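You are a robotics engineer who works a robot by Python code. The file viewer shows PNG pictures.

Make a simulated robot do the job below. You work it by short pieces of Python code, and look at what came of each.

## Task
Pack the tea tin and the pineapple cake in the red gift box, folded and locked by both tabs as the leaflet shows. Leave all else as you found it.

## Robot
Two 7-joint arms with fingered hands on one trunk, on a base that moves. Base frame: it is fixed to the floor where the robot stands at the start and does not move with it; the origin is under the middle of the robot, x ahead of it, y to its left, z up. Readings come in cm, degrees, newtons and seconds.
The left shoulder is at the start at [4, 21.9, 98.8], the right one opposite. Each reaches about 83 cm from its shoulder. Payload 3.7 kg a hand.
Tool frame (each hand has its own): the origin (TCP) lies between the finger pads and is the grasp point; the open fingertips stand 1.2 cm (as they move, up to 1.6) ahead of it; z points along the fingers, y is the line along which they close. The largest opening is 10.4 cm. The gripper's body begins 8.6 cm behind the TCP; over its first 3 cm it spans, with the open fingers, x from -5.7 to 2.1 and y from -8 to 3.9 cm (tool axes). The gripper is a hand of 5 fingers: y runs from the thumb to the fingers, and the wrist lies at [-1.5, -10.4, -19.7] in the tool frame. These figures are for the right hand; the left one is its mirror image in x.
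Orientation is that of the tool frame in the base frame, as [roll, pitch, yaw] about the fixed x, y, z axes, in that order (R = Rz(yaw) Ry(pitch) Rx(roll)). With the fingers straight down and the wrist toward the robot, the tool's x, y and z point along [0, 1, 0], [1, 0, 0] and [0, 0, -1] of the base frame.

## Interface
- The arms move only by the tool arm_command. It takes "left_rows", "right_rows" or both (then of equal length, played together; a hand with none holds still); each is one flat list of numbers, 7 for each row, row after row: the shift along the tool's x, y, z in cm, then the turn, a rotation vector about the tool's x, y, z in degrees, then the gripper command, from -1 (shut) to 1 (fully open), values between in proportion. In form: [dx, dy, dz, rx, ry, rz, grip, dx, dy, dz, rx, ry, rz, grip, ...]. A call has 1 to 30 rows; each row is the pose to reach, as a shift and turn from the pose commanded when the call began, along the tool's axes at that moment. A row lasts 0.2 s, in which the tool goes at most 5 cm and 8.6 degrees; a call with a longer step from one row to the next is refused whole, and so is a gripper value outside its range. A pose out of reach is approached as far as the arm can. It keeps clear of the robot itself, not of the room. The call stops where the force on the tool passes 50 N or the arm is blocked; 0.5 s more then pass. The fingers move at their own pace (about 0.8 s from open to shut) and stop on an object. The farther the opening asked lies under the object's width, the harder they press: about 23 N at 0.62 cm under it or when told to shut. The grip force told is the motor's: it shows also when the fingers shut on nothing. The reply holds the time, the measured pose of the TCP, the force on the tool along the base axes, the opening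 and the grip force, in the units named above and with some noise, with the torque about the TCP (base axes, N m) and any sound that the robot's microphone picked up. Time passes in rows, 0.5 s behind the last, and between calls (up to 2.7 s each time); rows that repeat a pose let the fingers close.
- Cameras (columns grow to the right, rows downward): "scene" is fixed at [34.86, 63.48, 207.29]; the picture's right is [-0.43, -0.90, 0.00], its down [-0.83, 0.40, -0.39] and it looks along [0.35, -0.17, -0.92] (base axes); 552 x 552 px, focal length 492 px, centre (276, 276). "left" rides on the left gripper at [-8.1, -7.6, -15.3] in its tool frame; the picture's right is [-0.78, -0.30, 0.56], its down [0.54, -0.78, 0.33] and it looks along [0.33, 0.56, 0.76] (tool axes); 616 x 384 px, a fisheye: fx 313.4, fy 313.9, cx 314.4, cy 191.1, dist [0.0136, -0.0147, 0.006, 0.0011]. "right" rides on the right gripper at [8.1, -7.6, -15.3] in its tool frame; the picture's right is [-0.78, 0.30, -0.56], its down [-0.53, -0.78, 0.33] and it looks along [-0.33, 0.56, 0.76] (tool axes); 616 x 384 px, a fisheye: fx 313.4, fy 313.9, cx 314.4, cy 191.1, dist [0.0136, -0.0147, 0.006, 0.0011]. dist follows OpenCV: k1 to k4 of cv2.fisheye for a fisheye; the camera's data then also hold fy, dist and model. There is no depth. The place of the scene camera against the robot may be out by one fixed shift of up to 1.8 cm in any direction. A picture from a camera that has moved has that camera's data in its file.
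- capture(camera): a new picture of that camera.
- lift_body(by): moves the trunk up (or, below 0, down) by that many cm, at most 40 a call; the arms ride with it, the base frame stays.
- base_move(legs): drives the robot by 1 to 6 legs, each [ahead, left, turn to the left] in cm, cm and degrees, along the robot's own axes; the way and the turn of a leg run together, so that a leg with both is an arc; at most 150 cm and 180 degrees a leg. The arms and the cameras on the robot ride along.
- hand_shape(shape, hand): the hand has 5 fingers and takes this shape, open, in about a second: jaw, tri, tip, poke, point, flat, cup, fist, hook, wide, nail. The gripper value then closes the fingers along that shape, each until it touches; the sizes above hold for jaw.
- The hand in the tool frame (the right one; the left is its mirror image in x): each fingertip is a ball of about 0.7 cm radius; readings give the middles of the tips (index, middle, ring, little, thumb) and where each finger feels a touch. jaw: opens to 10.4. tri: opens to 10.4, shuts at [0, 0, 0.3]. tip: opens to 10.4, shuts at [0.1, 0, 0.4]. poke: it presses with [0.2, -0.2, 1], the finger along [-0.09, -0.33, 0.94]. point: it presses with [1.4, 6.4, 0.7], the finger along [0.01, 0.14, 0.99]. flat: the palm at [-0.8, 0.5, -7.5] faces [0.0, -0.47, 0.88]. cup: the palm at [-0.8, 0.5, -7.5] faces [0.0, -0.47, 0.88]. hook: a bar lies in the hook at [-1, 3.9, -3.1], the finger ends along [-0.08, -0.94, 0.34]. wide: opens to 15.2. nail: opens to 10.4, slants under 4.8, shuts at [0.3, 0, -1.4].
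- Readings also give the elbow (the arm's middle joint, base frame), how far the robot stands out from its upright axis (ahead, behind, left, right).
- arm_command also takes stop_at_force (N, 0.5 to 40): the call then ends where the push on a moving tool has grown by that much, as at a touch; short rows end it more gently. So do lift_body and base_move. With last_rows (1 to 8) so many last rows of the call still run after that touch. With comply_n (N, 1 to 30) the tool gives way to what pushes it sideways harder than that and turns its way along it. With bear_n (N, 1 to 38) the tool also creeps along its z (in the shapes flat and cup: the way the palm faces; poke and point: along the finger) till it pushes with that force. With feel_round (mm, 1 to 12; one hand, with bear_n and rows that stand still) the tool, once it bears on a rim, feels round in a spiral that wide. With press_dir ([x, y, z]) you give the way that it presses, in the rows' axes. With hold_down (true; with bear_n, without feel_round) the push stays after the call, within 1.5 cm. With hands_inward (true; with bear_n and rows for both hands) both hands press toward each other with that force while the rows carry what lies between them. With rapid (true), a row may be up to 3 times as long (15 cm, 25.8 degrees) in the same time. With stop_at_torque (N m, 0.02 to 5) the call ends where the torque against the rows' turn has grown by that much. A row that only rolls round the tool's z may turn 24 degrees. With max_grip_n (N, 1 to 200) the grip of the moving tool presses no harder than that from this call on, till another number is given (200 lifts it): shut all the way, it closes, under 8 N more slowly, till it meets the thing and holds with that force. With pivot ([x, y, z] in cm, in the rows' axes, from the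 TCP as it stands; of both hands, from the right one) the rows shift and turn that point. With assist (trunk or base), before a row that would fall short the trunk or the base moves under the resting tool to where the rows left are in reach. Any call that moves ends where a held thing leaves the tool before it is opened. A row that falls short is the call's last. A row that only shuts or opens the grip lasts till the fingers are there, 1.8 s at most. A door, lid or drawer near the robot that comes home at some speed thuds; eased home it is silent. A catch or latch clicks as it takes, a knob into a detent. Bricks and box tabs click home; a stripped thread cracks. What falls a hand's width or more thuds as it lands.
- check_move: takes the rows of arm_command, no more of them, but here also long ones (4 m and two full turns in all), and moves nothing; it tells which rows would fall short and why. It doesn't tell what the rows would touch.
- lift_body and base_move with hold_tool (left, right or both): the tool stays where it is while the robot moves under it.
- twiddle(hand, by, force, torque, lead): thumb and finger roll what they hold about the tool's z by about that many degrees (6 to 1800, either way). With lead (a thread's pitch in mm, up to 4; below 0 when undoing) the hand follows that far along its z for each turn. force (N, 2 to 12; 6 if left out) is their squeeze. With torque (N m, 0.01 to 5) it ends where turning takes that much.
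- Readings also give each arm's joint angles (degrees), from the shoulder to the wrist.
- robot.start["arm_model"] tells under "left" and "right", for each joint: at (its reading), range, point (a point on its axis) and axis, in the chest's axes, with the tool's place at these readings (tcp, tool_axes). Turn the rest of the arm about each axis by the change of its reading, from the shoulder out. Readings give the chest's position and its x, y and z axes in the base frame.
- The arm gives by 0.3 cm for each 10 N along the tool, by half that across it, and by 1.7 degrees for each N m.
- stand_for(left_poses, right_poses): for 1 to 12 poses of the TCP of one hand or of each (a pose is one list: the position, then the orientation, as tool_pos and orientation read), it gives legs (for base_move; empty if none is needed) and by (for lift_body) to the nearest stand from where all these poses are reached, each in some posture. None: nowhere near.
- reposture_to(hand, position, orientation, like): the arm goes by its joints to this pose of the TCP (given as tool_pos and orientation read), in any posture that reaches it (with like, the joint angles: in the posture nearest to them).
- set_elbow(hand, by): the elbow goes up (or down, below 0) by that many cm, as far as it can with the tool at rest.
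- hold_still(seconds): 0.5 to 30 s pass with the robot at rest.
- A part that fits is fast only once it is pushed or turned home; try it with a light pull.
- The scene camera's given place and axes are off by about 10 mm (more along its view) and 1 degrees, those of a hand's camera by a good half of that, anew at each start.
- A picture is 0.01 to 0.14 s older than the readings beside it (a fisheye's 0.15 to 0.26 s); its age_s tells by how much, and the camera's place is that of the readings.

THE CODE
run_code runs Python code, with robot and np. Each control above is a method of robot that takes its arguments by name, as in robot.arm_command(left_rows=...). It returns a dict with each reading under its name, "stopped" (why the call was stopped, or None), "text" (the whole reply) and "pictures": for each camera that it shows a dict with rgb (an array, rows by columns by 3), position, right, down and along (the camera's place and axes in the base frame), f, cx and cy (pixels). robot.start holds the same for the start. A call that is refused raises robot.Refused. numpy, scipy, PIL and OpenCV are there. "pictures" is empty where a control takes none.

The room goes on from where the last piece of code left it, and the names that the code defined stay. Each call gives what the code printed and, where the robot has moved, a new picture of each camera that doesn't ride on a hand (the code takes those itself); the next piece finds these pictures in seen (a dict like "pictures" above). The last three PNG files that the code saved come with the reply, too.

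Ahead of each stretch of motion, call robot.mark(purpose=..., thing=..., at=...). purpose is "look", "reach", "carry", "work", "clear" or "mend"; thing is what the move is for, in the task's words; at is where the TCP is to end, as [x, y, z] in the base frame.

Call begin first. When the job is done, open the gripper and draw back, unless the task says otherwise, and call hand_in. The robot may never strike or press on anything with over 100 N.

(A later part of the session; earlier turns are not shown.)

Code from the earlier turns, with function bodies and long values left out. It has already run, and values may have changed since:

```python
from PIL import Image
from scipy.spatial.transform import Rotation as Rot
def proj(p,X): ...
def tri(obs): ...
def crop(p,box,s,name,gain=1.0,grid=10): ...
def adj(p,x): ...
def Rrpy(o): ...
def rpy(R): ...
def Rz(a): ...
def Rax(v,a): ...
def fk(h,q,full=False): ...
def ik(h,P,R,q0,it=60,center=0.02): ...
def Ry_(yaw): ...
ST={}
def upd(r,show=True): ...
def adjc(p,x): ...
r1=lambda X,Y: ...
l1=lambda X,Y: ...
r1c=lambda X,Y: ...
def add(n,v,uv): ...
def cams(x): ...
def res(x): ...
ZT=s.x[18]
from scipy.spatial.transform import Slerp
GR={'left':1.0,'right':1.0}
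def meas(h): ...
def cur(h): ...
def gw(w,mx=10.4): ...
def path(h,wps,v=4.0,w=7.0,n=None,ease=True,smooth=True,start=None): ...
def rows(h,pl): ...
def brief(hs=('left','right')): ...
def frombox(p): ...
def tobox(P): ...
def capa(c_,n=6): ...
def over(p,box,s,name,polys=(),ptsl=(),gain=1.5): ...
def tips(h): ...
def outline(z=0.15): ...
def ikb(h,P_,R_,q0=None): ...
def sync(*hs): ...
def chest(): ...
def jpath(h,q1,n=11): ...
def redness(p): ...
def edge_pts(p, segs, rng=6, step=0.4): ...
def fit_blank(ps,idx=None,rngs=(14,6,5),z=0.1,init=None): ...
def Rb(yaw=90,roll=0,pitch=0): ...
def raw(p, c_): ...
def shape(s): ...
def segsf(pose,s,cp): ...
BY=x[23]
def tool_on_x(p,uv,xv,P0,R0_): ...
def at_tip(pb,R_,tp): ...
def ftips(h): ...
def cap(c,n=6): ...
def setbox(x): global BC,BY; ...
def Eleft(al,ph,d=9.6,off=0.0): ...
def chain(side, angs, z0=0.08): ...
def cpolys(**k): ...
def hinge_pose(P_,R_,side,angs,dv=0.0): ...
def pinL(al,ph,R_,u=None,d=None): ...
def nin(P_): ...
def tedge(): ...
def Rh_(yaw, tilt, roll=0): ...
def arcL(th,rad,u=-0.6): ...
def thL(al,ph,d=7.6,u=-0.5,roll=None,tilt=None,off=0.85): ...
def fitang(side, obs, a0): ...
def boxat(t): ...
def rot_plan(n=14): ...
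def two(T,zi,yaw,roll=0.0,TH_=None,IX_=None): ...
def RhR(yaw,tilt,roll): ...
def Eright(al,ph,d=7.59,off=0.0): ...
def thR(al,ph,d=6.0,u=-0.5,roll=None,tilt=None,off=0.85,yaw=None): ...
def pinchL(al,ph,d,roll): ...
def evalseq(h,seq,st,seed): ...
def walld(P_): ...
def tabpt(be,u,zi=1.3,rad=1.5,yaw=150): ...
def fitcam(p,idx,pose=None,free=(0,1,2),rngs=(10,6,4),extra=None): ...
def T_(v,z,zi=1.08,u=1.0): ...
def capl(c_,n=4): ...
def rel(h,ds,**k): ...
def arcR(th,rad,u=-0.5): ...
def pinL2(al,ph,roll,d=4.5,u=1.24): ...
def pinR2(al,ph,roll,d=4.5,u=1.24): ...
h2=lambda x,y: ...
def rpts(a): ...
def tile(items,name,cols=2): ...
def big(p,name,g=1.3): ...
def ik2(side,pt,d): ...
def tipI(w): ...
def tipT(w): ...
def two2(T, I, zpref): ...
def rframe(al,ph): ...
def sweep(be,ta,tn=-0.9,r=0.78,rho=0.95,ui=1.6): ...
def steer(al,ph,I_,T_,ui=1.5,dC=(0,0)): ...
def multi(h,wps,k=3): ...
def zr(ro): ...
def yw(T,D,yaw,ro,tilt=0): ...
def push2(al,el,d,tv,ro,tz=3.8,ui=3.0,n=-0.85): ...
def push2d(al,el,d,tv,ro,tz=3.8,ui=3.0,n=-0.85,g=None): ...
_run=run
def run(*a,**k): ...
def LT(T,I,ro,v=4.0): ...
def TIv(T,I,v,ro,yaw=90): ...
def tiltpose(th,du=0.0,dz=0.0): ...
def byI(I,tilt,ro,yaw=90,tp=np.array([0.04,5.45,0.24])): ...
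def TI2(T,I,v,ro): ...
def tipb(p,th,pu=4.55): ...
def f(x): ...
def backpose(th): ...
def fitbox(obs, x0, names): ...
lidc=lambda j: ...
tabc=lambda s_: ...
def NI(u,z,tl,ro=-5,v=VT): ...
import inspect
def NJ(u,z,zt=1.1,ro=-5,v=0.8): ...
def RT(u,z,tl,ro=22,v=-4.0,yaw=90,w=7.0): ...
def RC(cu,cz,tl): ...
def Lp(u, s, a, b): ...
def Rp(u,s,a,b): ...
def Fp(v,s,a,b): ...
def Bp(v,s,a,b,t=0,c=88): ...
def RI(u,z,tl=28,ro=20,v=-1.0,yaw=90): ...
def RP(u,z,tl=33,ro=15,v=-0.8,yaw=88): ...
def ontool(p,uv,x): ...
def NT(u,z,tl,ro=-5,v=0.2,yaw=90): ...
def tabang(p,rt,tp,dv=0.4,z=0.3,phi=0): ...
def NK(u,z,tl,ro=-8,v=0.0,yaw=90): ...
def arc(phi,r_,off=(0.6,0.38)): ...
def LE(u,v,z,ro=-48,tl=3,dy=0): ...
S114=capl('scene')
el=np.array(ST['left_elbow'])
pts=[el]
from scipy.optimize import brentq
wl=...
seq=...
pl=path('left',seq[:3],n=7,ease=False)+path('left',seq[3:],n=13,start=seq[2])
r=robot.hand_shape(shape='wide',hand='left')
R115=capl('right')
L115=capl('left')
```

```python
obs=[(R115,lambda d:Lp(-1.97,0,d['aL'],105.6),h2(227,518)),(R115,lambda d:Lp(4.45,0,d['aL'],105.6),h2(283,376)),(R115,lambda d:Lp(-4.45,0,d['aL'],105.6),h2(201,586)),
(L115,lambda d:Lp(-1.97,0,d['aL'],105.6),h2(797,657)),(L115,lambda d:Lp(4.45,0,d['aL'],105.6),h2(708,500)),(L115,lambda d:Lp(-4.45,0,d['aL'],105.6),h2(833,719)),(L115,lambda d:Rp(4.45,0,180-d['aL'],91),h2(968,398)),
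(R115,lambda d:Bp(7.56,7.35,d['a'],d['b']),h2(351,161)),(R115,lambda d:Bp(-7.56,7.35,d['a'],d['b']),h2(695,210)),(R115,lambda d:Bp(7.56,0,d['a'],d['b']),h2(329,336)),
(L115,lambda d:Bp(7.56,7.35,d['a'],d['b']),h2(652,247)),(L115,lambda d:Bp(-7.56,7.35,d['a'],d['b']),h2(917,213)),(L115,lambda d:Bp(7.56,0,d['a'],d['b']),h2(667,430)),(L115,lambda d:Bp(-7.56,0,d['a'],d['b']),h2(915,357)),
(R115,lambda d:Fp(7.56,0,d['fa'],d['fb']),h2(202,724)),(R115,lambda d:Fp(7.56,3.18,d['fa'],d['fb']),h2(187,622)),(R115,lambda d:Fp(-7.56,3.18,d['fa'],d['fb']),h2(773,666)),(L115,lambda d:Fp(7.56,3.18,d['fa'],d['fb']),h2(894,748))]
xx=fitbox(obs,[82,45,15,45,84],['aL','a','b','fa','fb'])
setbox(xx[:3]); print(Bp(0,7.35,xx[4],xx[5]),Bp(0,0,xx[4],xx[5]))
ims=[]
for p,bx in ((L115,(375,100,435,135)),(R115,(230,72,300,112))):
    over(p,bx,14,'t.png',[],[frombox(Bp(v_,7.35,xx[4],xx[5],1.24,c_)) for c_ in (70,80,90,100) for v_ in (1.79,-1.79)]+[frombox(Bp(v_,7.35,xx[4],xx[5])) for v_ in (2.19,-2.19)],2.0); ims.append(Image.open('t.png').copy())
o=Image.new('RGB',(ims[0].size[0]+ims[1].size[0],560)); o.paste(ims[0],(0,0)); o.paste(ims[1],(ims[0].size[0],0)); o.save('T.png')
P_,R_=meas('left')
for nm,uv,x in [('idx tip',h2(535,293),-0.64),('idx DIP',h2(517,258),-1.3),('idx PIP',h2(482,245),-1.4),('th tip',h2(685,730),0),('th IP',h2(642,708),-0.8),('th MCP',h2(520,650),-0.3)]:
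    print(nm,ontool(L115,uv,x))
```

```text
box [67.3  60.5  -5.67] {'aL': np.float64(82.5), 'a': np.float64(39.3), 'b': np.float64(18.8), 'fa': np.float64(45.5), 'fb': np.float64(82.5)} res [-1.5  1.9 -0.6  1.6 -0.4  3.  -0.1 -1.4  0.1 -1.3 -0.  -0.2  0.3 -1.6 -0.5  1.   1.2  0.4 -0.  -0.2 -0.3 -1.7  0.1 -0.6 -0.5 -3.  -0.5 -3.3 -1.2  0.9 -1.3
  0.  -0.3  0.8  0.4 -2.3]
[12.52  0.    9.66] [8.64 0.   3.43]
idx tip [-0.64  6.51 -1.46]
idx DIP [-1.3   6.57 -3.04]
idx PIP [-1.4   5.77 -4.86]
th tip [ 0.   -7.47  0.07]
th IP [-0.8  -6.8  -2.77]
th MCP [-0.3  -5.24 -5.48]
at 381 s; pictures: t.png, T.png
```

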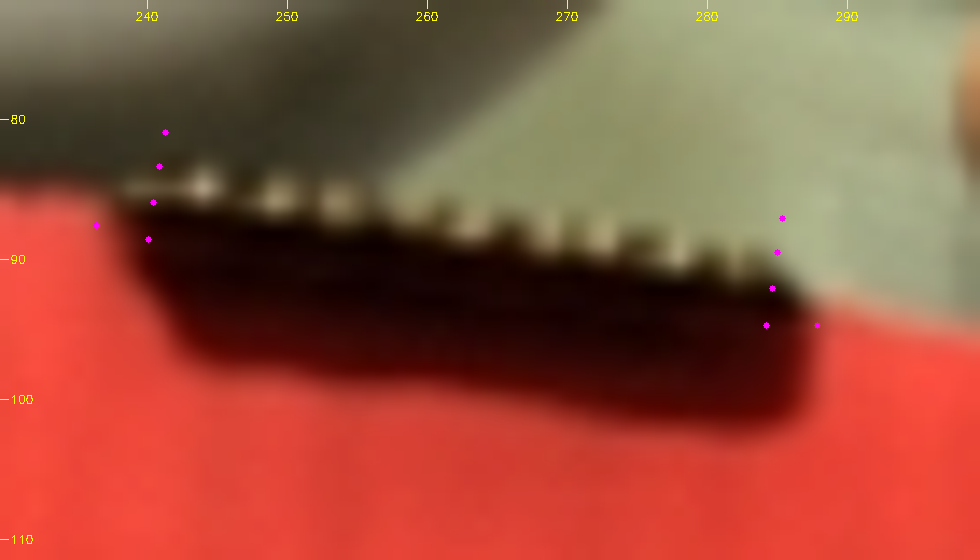

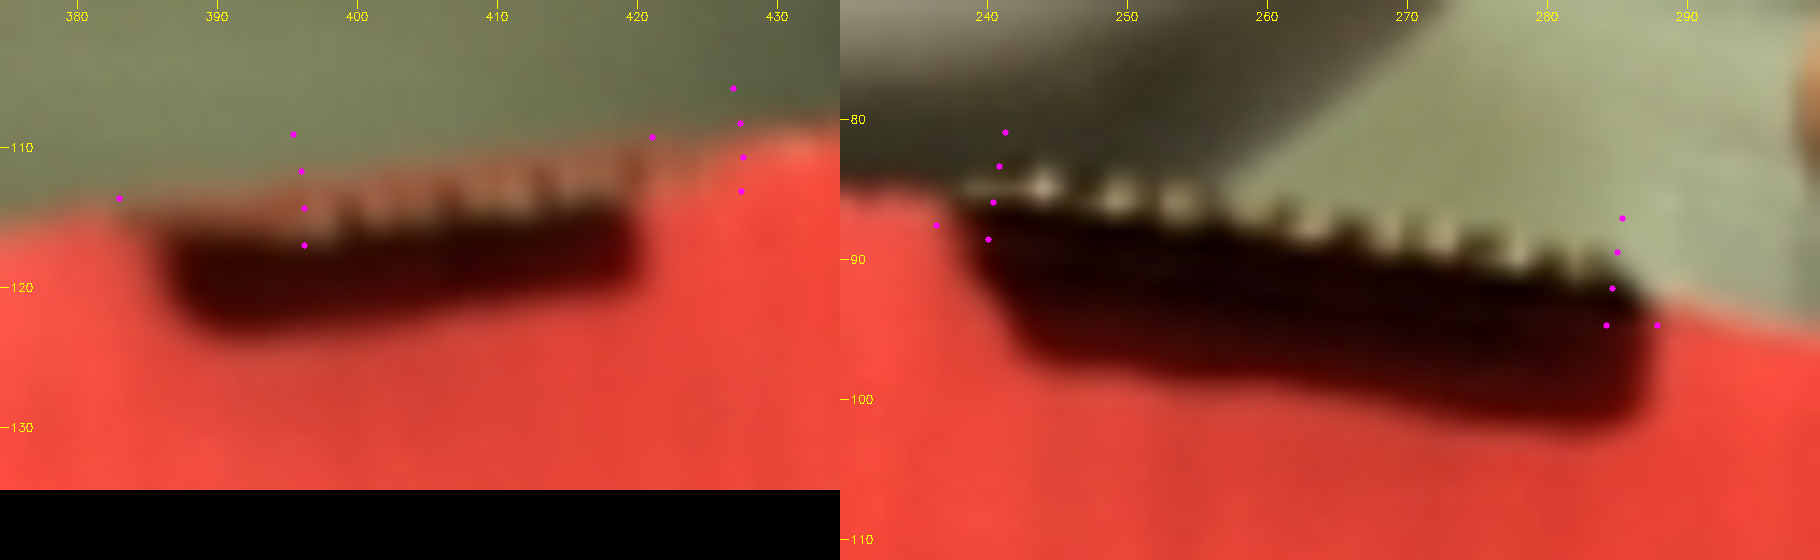

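```python
over(L115,(180,90,400,384),3,'L.png',[],tips('left'),1.8)
over(R115,(0,20,200,260),4,'R.png',[],tips('left'),1.8)
for nm,a,b in [('idx tip',(535,293),(240,168)),('idx DIP',(517,258),(227,138)),('idx PIP',(482,245),(184,105)),('mid tip',(522,358),(214,218)),('ring tip',(502,426),(178,260)),('th tip',(685,730),(40,443)),('th IP',(642,708),(7,368))]:
    X,e=tri([(L115,*h2(*a)),(R115,*h2(*b))]); print(nm,R_.T@(X-P_),e)
```

```text
idx tip [-0.63  6.83 -1.29] [0.15, 0.15]
idx DIP [-1.11  7.09 -2.68] [0.06, 0.06]
idx PIP [-1.5   5.9  -4.88] [0.15, 0.15]
mid tip [ 1.03  5.38 -0.62] [0.1, 0.1]
ring tip [ 2.53  3.55 -0.57] [0.13, 0.13]
th tip [-0.27 -7.44 -0.37] [0.05, 0.05]
th IP [-0.69 -6.65 -2.5 ] [0.14, 0.14]
at 381 s; pictures: L.png, R.png
```

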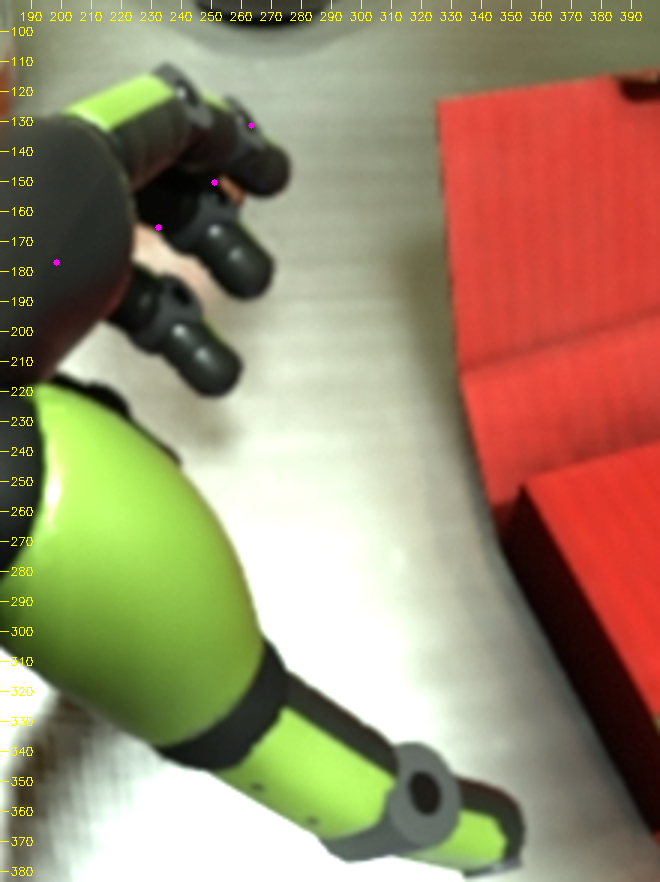

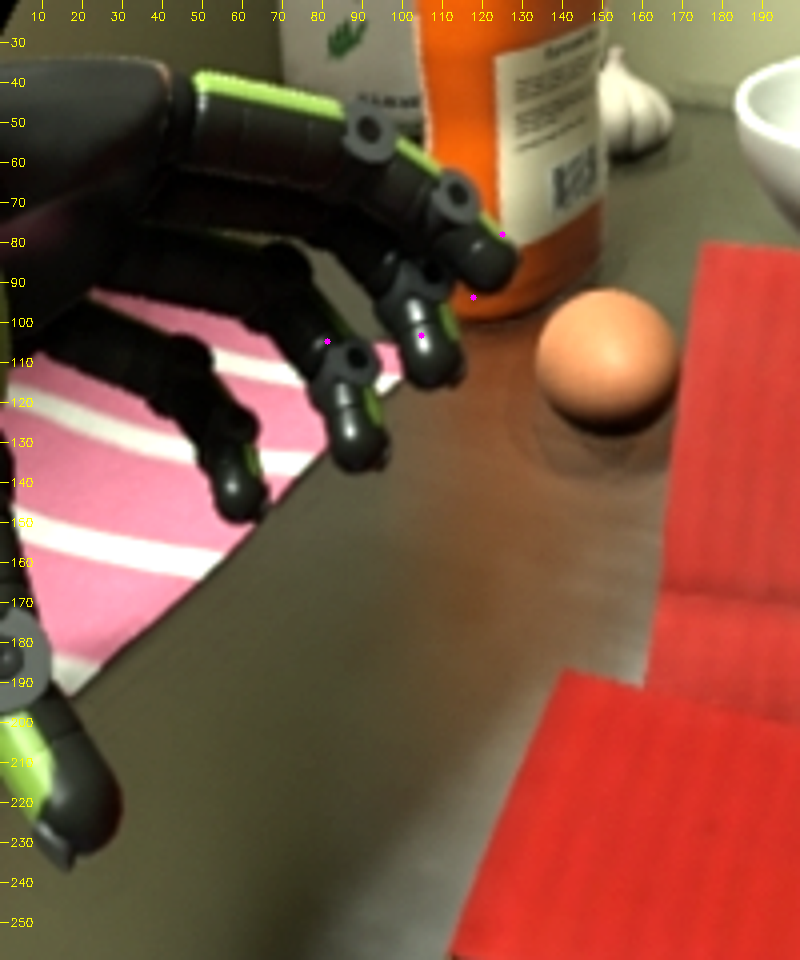

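```python
for nm,a,b in [('IP',(1065,520),(632,548)),('MCP',(1137,568),(690,655)),('idxPIP',(1063,425),(685,420)),('idxMCP',(1150,350),(800,305)),('midPIP',(1050,395),(770,420))]:
    X,e=tri([(L115,*h2(*a)),(R115,*h2(*b))]); print(nm,tobox(X),e)
WI=np.array([-0.64,8.07,-1.39]); WT=np.array([0,-8.31,-1.39]); WF=np.array(ST['left_fingertips'])
def pose2(T,I,t,i,ro):
    T=np.array(T,float); I=np.array(I,float); a=(I-T)/np.linalg.norm(I-T); b=(i-t)/np.linalg.norm(i-t)
    z=np.array([0,np.sin(np.radians(ro)),-np.cos(np.radians(ro))]); z=z-a*(z@a); z/=np.linalg.norm(z); zt=np.array([0,0,1.]); zt=zt-b*(zt@b); zt/=np.linalg.norm(zt)
    Rq=np.c_[a,z,np.cross(a,z)]@np.c_[b,zt,np.cross(b,zt)].T; R_=Rz(BY)@Rq
    return (frombox((T+I)/2)-R_@((t+i)/2),R_)
E=[pose2((-3.3,12.2,4.6),(12.9,9.6,6.0),WT,WI,-46),pose2((-3.1,9.9,2.8),(12.8,6.3,4.3),WT,WI,-46),pose2((-9.2,9.7,2.6),(6.8,6.2,4.3),WT,WI,-46),pose2((-9.65,6.9,2.6),(6.65,6.3,4.3),WT,WI,-46)]
q=ST['left_joint angles']
for w in E:
    o=ikb('left',*w,q); q=o[0]; print(tobox(w[0]),o,round(walld(o[3]),1)); print('   ',[tobox(w[0]+w[1]@t).round(1).tolist() for t in WF])
```

```text
IP [-3.28 -3.65  7.42] [0.08, 0.08]
MCP [-6.71 -4.39  8.47] [0.06, 0.06]
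idxPIP [-0.27 -4.98  9.24] [0.07, 0.07]
idxMCP [-0.74 -6.42 13.71] [0.05, 0.05]
midPIP [ 1.77 -8.73  7.51] [0.19, 0.19]
[ 4.89 10.12  4.11] (array([ 55.,  77., -49., 111.,  81., -41.,  62.]), np.float64(0.0), 33, array([ 49., 111.,  94.])) 16.5
    [[12.9, 9.6, 6.0], [12.9, 10.5, 4.4], [12.8, 11.9, 3.4], [12.6, 14.6, 3.2], [-3.3, 12.2, 4.6]]
[4.9  7.32 2.35] (array([ 53.,  72., -48., 109.,  79., -41.,  59.]), np.float64(0.0), 35, array([ 51., 109.,  92.])) 17.7
    [[12.8, 6.3, 4.3], [12.9, 7.2, 2.7], [12.9, 8.7, 1.7], [12.9, 11.3, 1.6], [-3.1, 9.9, 2.8]]
[-1.13  7.17  2.25] (array([ 48.,  79., -47., 124.,  69., -38.,  74.]), np.float64(0.0), 20, array([ 48., 112.,  94.])) 15.9
    [[6.8, 6.2, 4.3], [6.9, 7.1, 2.7], [6.9, 8.6, 1.7], [6.9, 11.2, 1.5], [-9.2, 9.7, 2.6]]
[-1.3   5.82  2.27] (array([ 42.,  74., -41., 130.,  48., -49.,  97.]), np.float64(0.0), 14, array([ 49., 111.,  91.])) 16.5
    [[6.6, 6.3, 4.3], [6.6, 7.2, 2.7], [6.4, 8.6, 1.7], [5.9, 11.2, 1.4], [-9.6, 6.9, 2.6]]
at 381 s; pictures: none, as the robot has not moved
```

```python
pl=path('left',E[:2],n=6)+path('left',[E[2]],n=8,start=E[1])
robot.mark(purpose='work',thing='back wall of the red gift box',at=[float(x) for x in E[2][0]])
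r=run(left=pl)
ftips('left'); brief(['right']); print(ST['left_fingertips'],walld(np.array(ST['left_elbow'])))
R116=capl('right'); L116=capl('left')
big(R116,'R.png',1.6); big(L116,'L.png',1.6)
```

```text
t 384.4 stopped None {}
left pos [66.71 67.89 83.93] box [-1.32  7.3   2.03] rpy [172.8, 44.7, 68.8] F [2.0, 0.2, 1.9] w 15.2 gf 0.1 q [ 53.  80. -54. 125.  66. -36.  78.] el [ 48. 112.  95.]
    left_touch [[-0.99, 7.03, -3.26], None, None, None, None]
left index [6.75 6.42 4.25] thumb [-9.47  9.81  2.35] tool [-0.63, 8.26, -1.48] [-0.06, -8.41, -1.46]
  touch [array([5.6 , 7.65, 5.65]), None, None, None, None]
right pos [66.65 56.15 87.37] box [-0.22 -4.39  5.47] rpy [161.5, -25.8, 73.0] F [-0.1, 0.0, 8.0] w 0.0 gf 0.1 q [  94.   15.  -90.  102. -141.   64.  -77.] el [ 32.  29. 100.]
    right_touch [[-0.42, 0.69, 1.03], None, None, None, None]
[[-0.63, 8.26, -1.48], [1.14, 8.28, -1.34], [2.69, 8.36, -1.69], [4.64, 7.78, -3.78], [-0.06, -8.41, -1.46]] 15.772869999999996
at 384 s; pictures: scene, R.png, L.png
```

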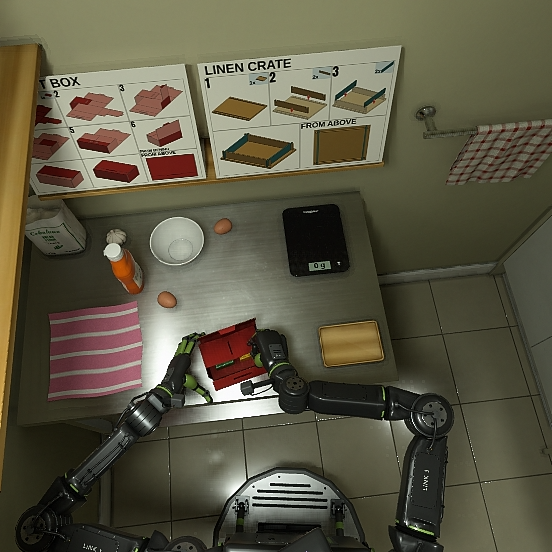

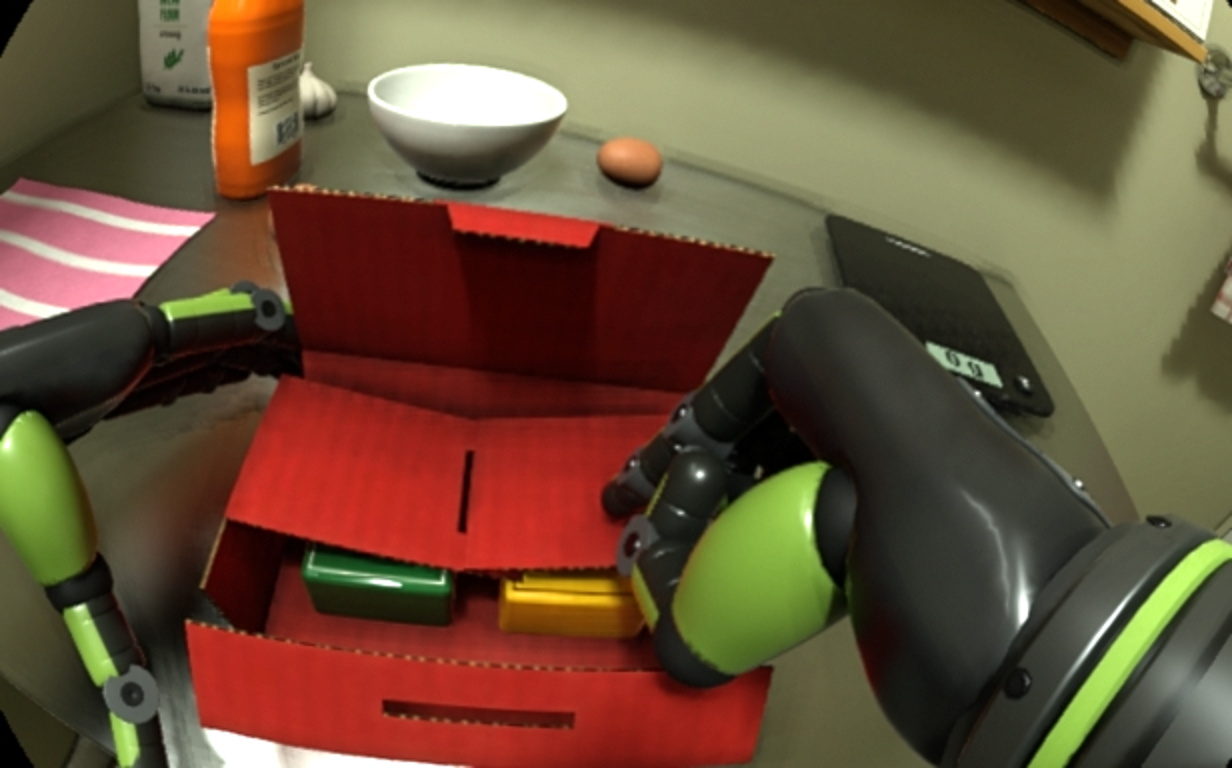

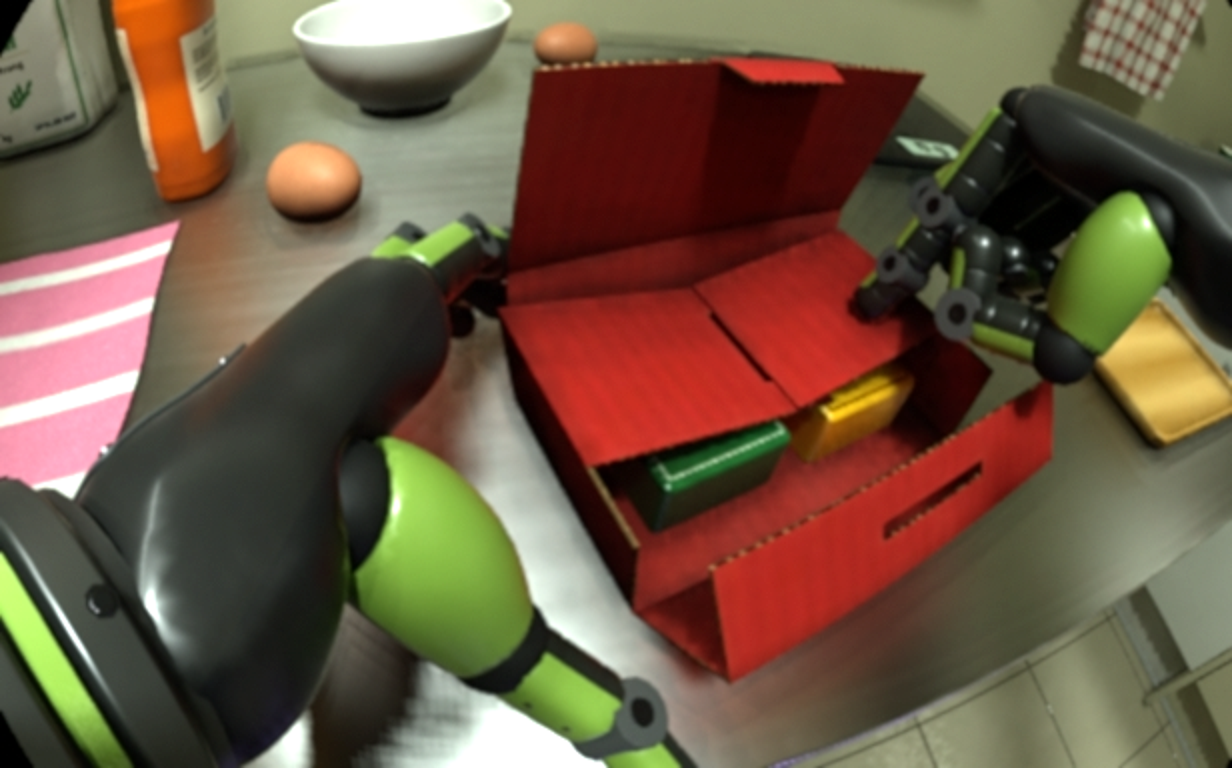

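```python
WF=np.array(ST['left_fingertips']); WI=WF[0]; WT=WF[4]
E3=pose2((-10.0,6.6,2.6),(6.6,6.3,4.3),WT,WI,-46)
print(ikb('left',*E3),[tobox(E3[0]+E3[1]@t).round(1).tolist() for t in WF])
robot.mark(purpose='reach',thing='front wall of the red gift box',at=[float(x) for x in E3[0]])
r=run(left=path('left',[E3],n=5))
ftips('left'); brief(['right']); print(walld(np.array(ST['left_elbow'])))
R117=capl('right'); L117=capl('left')
big(R117,'R.png',1.6); big(L117,'L.png',1.6)
```

```text
(array([ 46.,  75., -46., 131.,  46., -49., 101.]), np.float64(0.0), 13, array([ 49., 111.,  92.])) [[6.6, 6.3, 4.3], [6.7, 7.4, 2.9], [6.9, 8.8, 2.1], [6.3, 11.6, 2.1], [-10.0, 6.6, 2.6]]
t 385.7 stopped None {}
left pos [66.32 66.33 83.87] box [-1.55  5.71  1.97] rpy [172.6, 46.3, 79.2] F [1.0, 2.3, 1.4] w 15.15 gf 0.0 q [ 51.  76. -52. 132.  44. -47. 103.] el [ 49. 111.  93.]
    left_touch [[-0.95, 6.87, -3.18], None, None, None, [-0.41, -5.85, -2.74]]
left index [6.64 6.37 4.09] thumb [-10.1    6.96   2.25] tool [-0.57, 8.35, -1.41] [0.13, -8.49, -1.65]
  touch [array([5.03, 7.39, 5.45]), None, None, None, array([-7.58,  7.39,  3.62])]
right pos [66.51 56.03 87.33] box [-0.34 -4.52  5.43] rpy [161.6, -25.7, 73.0] F [-1.4, -1.4, 8.8] w 0.0 gf 0.0 q [  94.   15.  -90.  102. -141.   64.  -77.] el [ 32.  29. 100.]
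    right_touch [[-0.49, 0.65, 1.01], None, None, None, None]
16.31203999999999
at 386 s; pictures: scene, R.png, L.png
```

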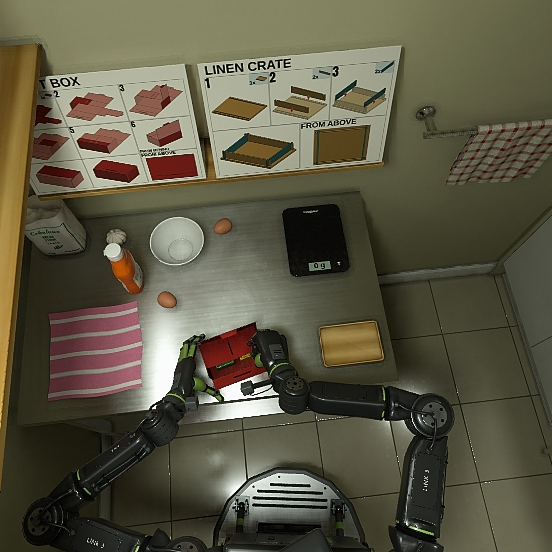

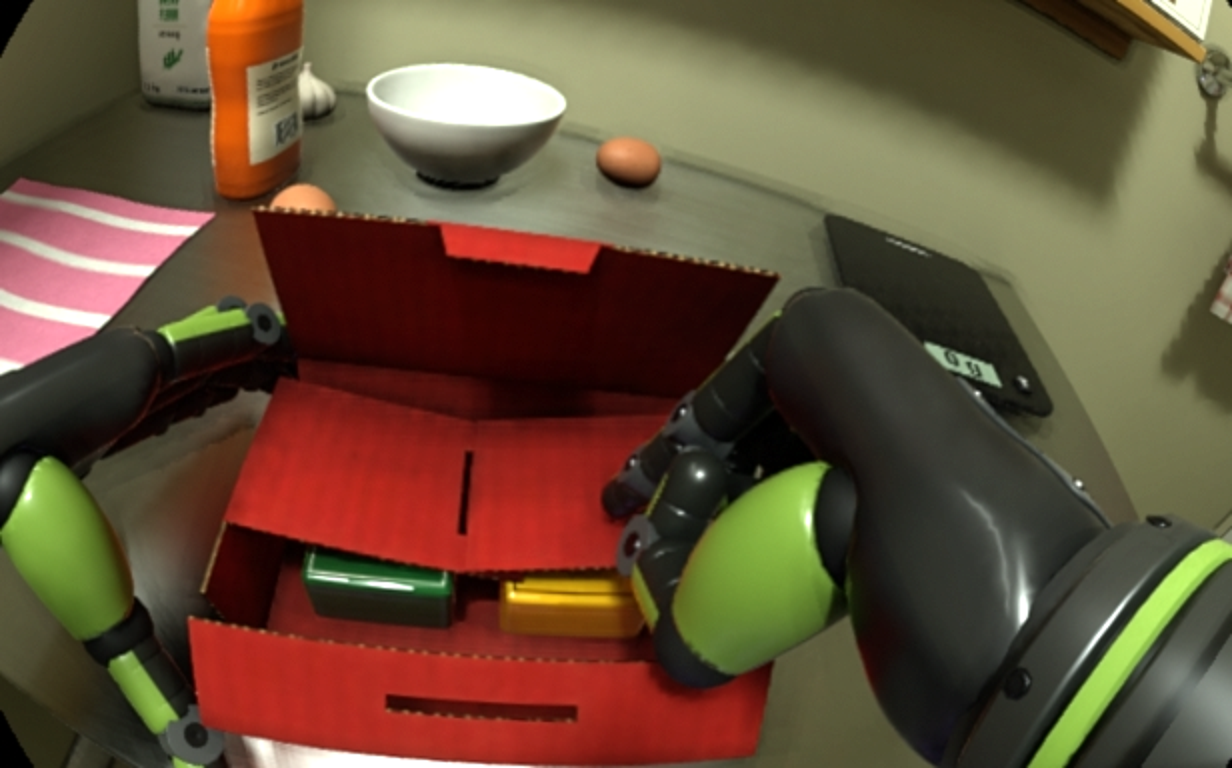

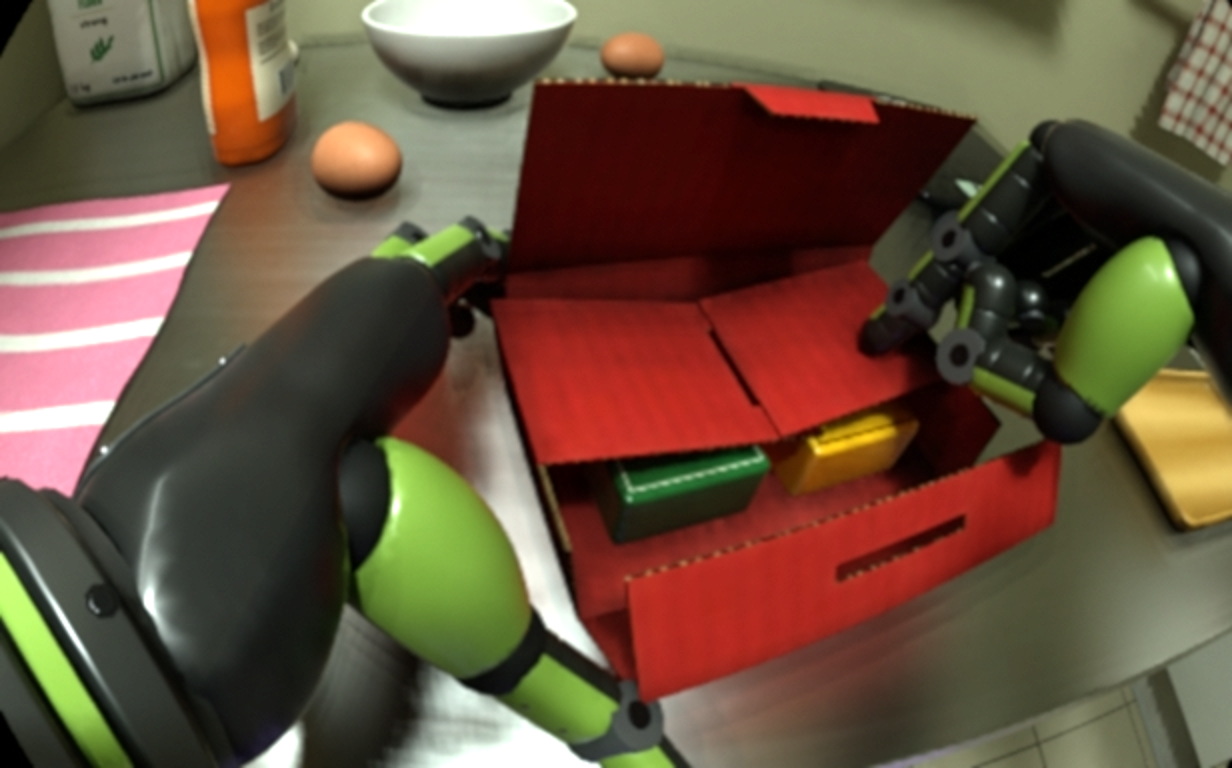

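```python
CI=np.array([-0.6,5.35,0.35]); CT=np.array([0,-5.35,0.25])
E5=pose2((-5.35,6.1,3.1),(5.35,5.6,4.1),CT,CI,-46)
Pm=(E3[0]+E5[0])/2+np.array([0,0,0.35]); Rm=Slerp([0,1],Rot.from_matrix([E3[1],E5[1]]))(0.5).as_matrix()
print(tobox(E3[0]),tobox(Pm),tobox(E5[0]))
robot.mark(purpose='work',thing='front and back walls of the red gift box',at=[float(x) for x in E5[0]])
r=run(left=path('left',[(Pm,Rm,gw(12.0,15.2))],n=5,ease=False),max_grip_n=8)
ftips('left'); brief(['right']); print(ST['left_fingertips'])
R118=capl('right'); L118=capl('left')
big(R118,'R.png',1.6); big(L118,'L.png',1.6)
```

```text
[-1.52  5.63  2.19] [-0.76  5.95  3.24] [0.   6.27 3.59]
t 387.2 stopped None {}
left pos [66.99 66.48 84.8 ] box [-0.9   5.92  2.9 ] rpy [173.7, 46.3, 79.7] F [1.2, 1.8, -1.2] w 14.39 gf 7.8 q [ 53.  76. -51. 130.  49. -48. 100.] el [ 49. 111.  93.]
    left_touch [[-0.99, 6.2, -2.95], None, None, None, [-0.31, -5.27, -2.34]]
left index [6.38 6.13 4.53] thumb [-8.34  6.63  2.79] tool [-0.63, 7.38, -0.89] [0.15, -7.43, -0.82]
  touch [array([5.08, 7.37, 6.11]), None, None, None, array([-6.29,  7.41,  4.33])]
right pos [66.62 56.13 87.24] box [-0.24 -4.41  5.34] rpy [161.7, -25.8, 72.8] F [-0.4, -1.8, 7.9] w 0.0 gf 0.0 q [  94.   15.  -90.  102. -141.   64.  -77.] el [ 32.  29. 100.]
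    right_touch [[-0.4, 0.66, 1.03], None, None, None, None]
[[-0.63, 7.38, -0.89], [0.99, 7.52, -0.92], [2.69, 7.39, -0.95], [4.32, 6.96, -2.83], [0.15, -7.43, -0.82]]
at 387 s; pictures: scene, R.png, L.png
```

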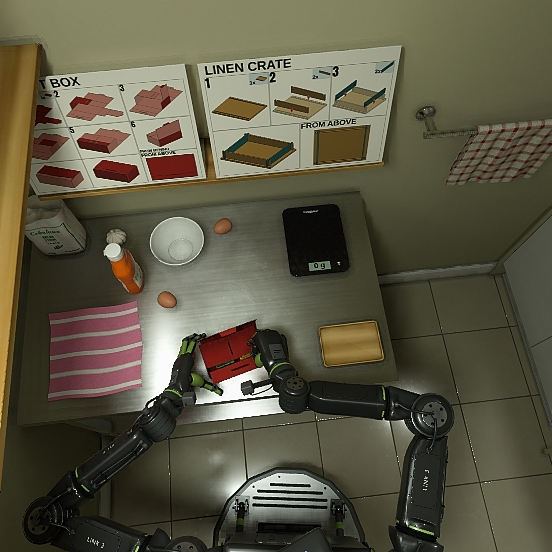

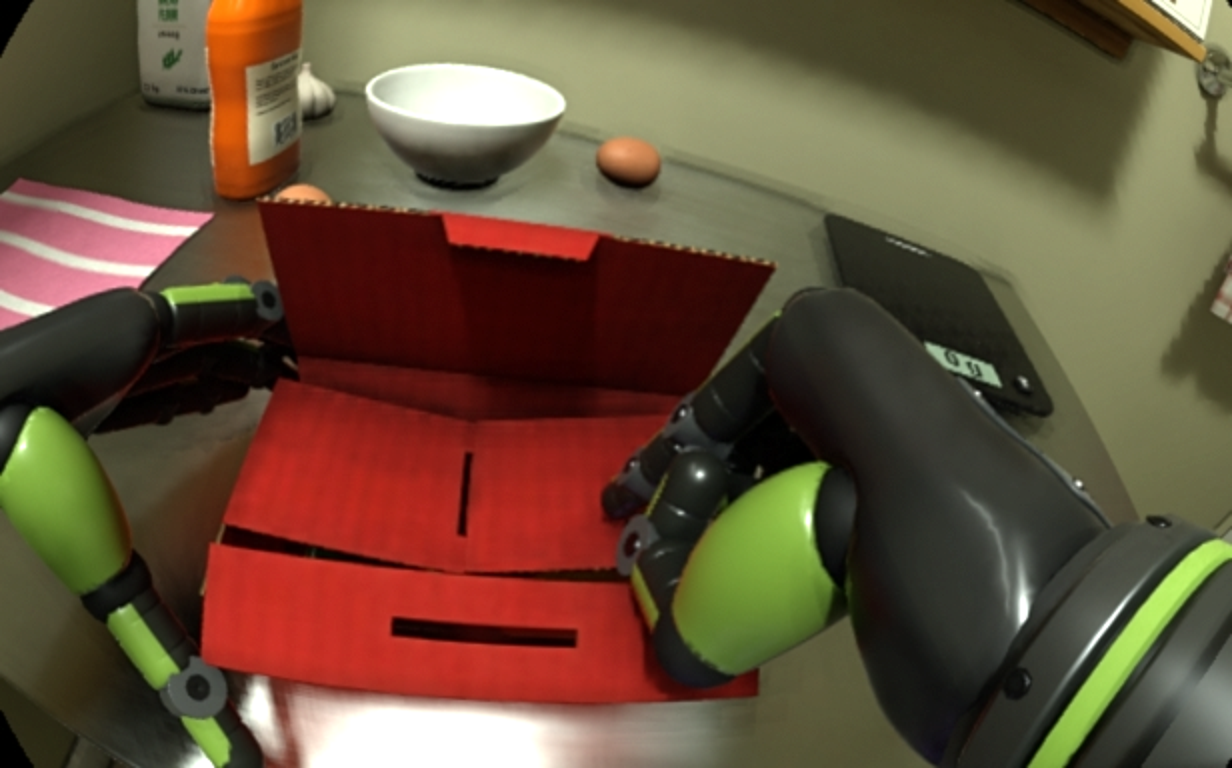

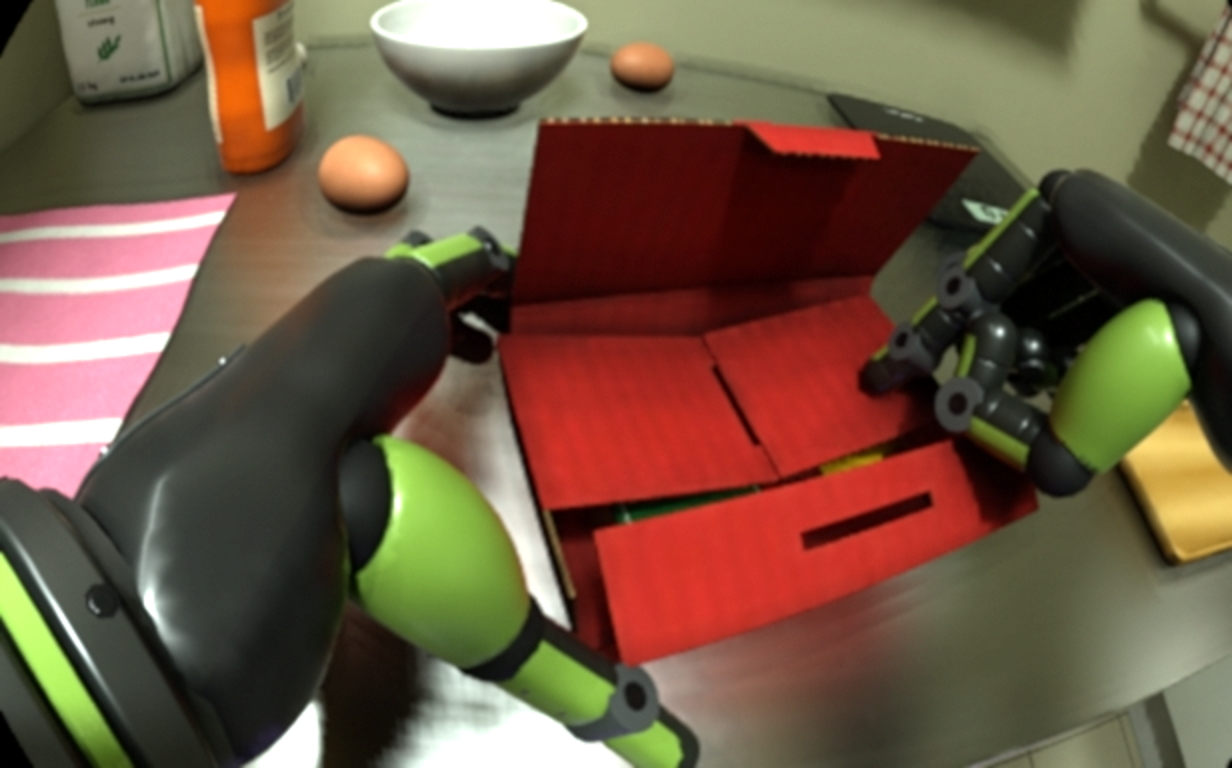

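```python
import inspect
pl=robot.capture(camera='left'); pr=robot.capture(camera='right'); ps=robot.capture(camera='scene')
print(type(pl), [k for k in pl])
upd(pl,False)
print(pl['text'])
pl=pl['pictures']['left']; pr=pr['pictures']['right']; ps=ps['pictures']['scene']
big(pl,'a.png'); big(pr,'b.png')
c=proj(ps,frombox([0,0,3]))[0]; print(c)
crop(ps,(int(c[0])-70,int(c[1])-70,int(c[0])+70,int(c[1])+70),6,'c.png',1.2)
brief(); ftips('left'); ftips('right')
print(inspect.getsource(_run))
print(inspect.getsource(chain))
```

```text
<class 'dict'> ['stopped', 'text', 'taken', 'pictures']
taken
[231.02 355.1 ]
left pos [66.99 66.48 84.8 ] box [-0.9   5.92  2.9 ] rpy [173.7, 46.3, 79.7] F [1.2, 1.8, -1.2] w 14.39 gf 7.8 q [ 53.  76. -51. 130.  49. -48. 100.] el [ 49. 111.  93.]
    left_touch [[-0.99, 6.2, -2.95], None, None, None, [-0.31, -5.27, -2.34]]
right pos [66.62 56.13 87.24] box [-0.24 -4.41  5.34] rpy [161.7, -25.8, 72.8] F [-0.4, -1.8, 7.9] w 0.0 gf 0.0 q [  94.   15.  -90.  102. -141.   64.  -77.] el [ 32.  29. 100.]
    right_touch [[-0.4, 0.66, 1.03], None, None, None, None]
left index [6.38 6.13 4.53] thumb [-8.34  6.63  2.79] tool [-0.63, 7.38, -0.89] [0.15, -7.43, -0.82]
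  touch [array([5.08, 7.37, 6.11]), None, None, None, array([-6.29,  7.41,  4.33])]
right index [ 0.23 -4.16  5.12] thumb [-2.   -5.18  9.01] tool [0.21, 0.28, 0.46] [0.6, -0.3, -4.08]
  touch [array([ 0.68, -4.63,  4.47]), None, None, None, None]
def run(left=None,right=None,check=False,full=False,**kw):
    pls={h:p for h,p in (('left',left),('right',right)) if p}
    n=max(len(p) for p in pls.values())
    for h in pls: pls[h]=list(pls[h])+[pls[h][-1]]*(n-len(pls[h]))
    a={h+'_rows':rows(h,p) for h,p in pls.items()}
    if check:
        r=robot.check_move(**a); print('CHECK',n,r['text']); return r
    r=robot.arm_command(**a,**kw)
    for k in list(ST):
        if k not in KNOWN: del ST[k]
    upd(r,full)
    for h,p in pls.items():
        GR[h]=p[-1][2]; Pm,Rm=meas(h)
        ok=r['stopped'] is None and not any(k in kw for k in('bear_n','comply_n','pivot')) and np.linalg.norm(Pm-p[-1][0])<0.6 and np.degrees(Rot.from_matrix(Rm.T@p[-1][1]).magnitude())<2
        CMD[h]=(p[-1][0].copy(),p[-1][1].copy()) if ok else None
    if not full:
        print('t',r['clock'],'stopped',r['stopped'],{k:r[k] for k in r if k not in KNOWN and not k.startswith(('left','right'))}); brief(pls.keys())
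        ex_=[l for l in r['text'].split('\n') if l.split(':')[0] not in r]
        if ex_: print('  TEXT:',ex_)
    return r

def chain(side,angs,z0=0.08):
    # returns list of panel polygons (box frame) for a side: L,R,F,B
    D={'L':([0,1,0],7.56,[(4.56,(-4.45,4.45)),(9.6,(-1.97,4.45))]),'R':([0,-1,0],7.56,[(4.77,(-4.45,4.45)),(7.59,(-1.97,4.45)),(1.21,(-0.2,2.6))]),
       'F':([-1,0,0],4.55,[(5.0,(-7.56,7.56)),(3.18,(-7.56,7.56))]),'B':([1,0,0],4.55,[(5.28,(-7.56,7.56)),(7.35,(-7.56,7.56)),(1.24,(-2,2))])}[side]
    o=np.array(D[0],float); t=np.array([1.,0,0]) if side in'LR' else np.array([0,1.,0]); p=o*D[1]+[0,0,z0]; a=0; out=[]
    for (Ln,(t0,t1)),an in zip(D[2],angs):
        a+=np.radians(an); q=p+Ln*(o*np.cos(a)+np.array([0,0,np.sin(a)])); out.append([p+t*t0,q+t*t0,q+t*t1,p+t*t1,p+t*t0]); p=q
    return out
at 387 s; pictures: a.png, b.png, c.png
```

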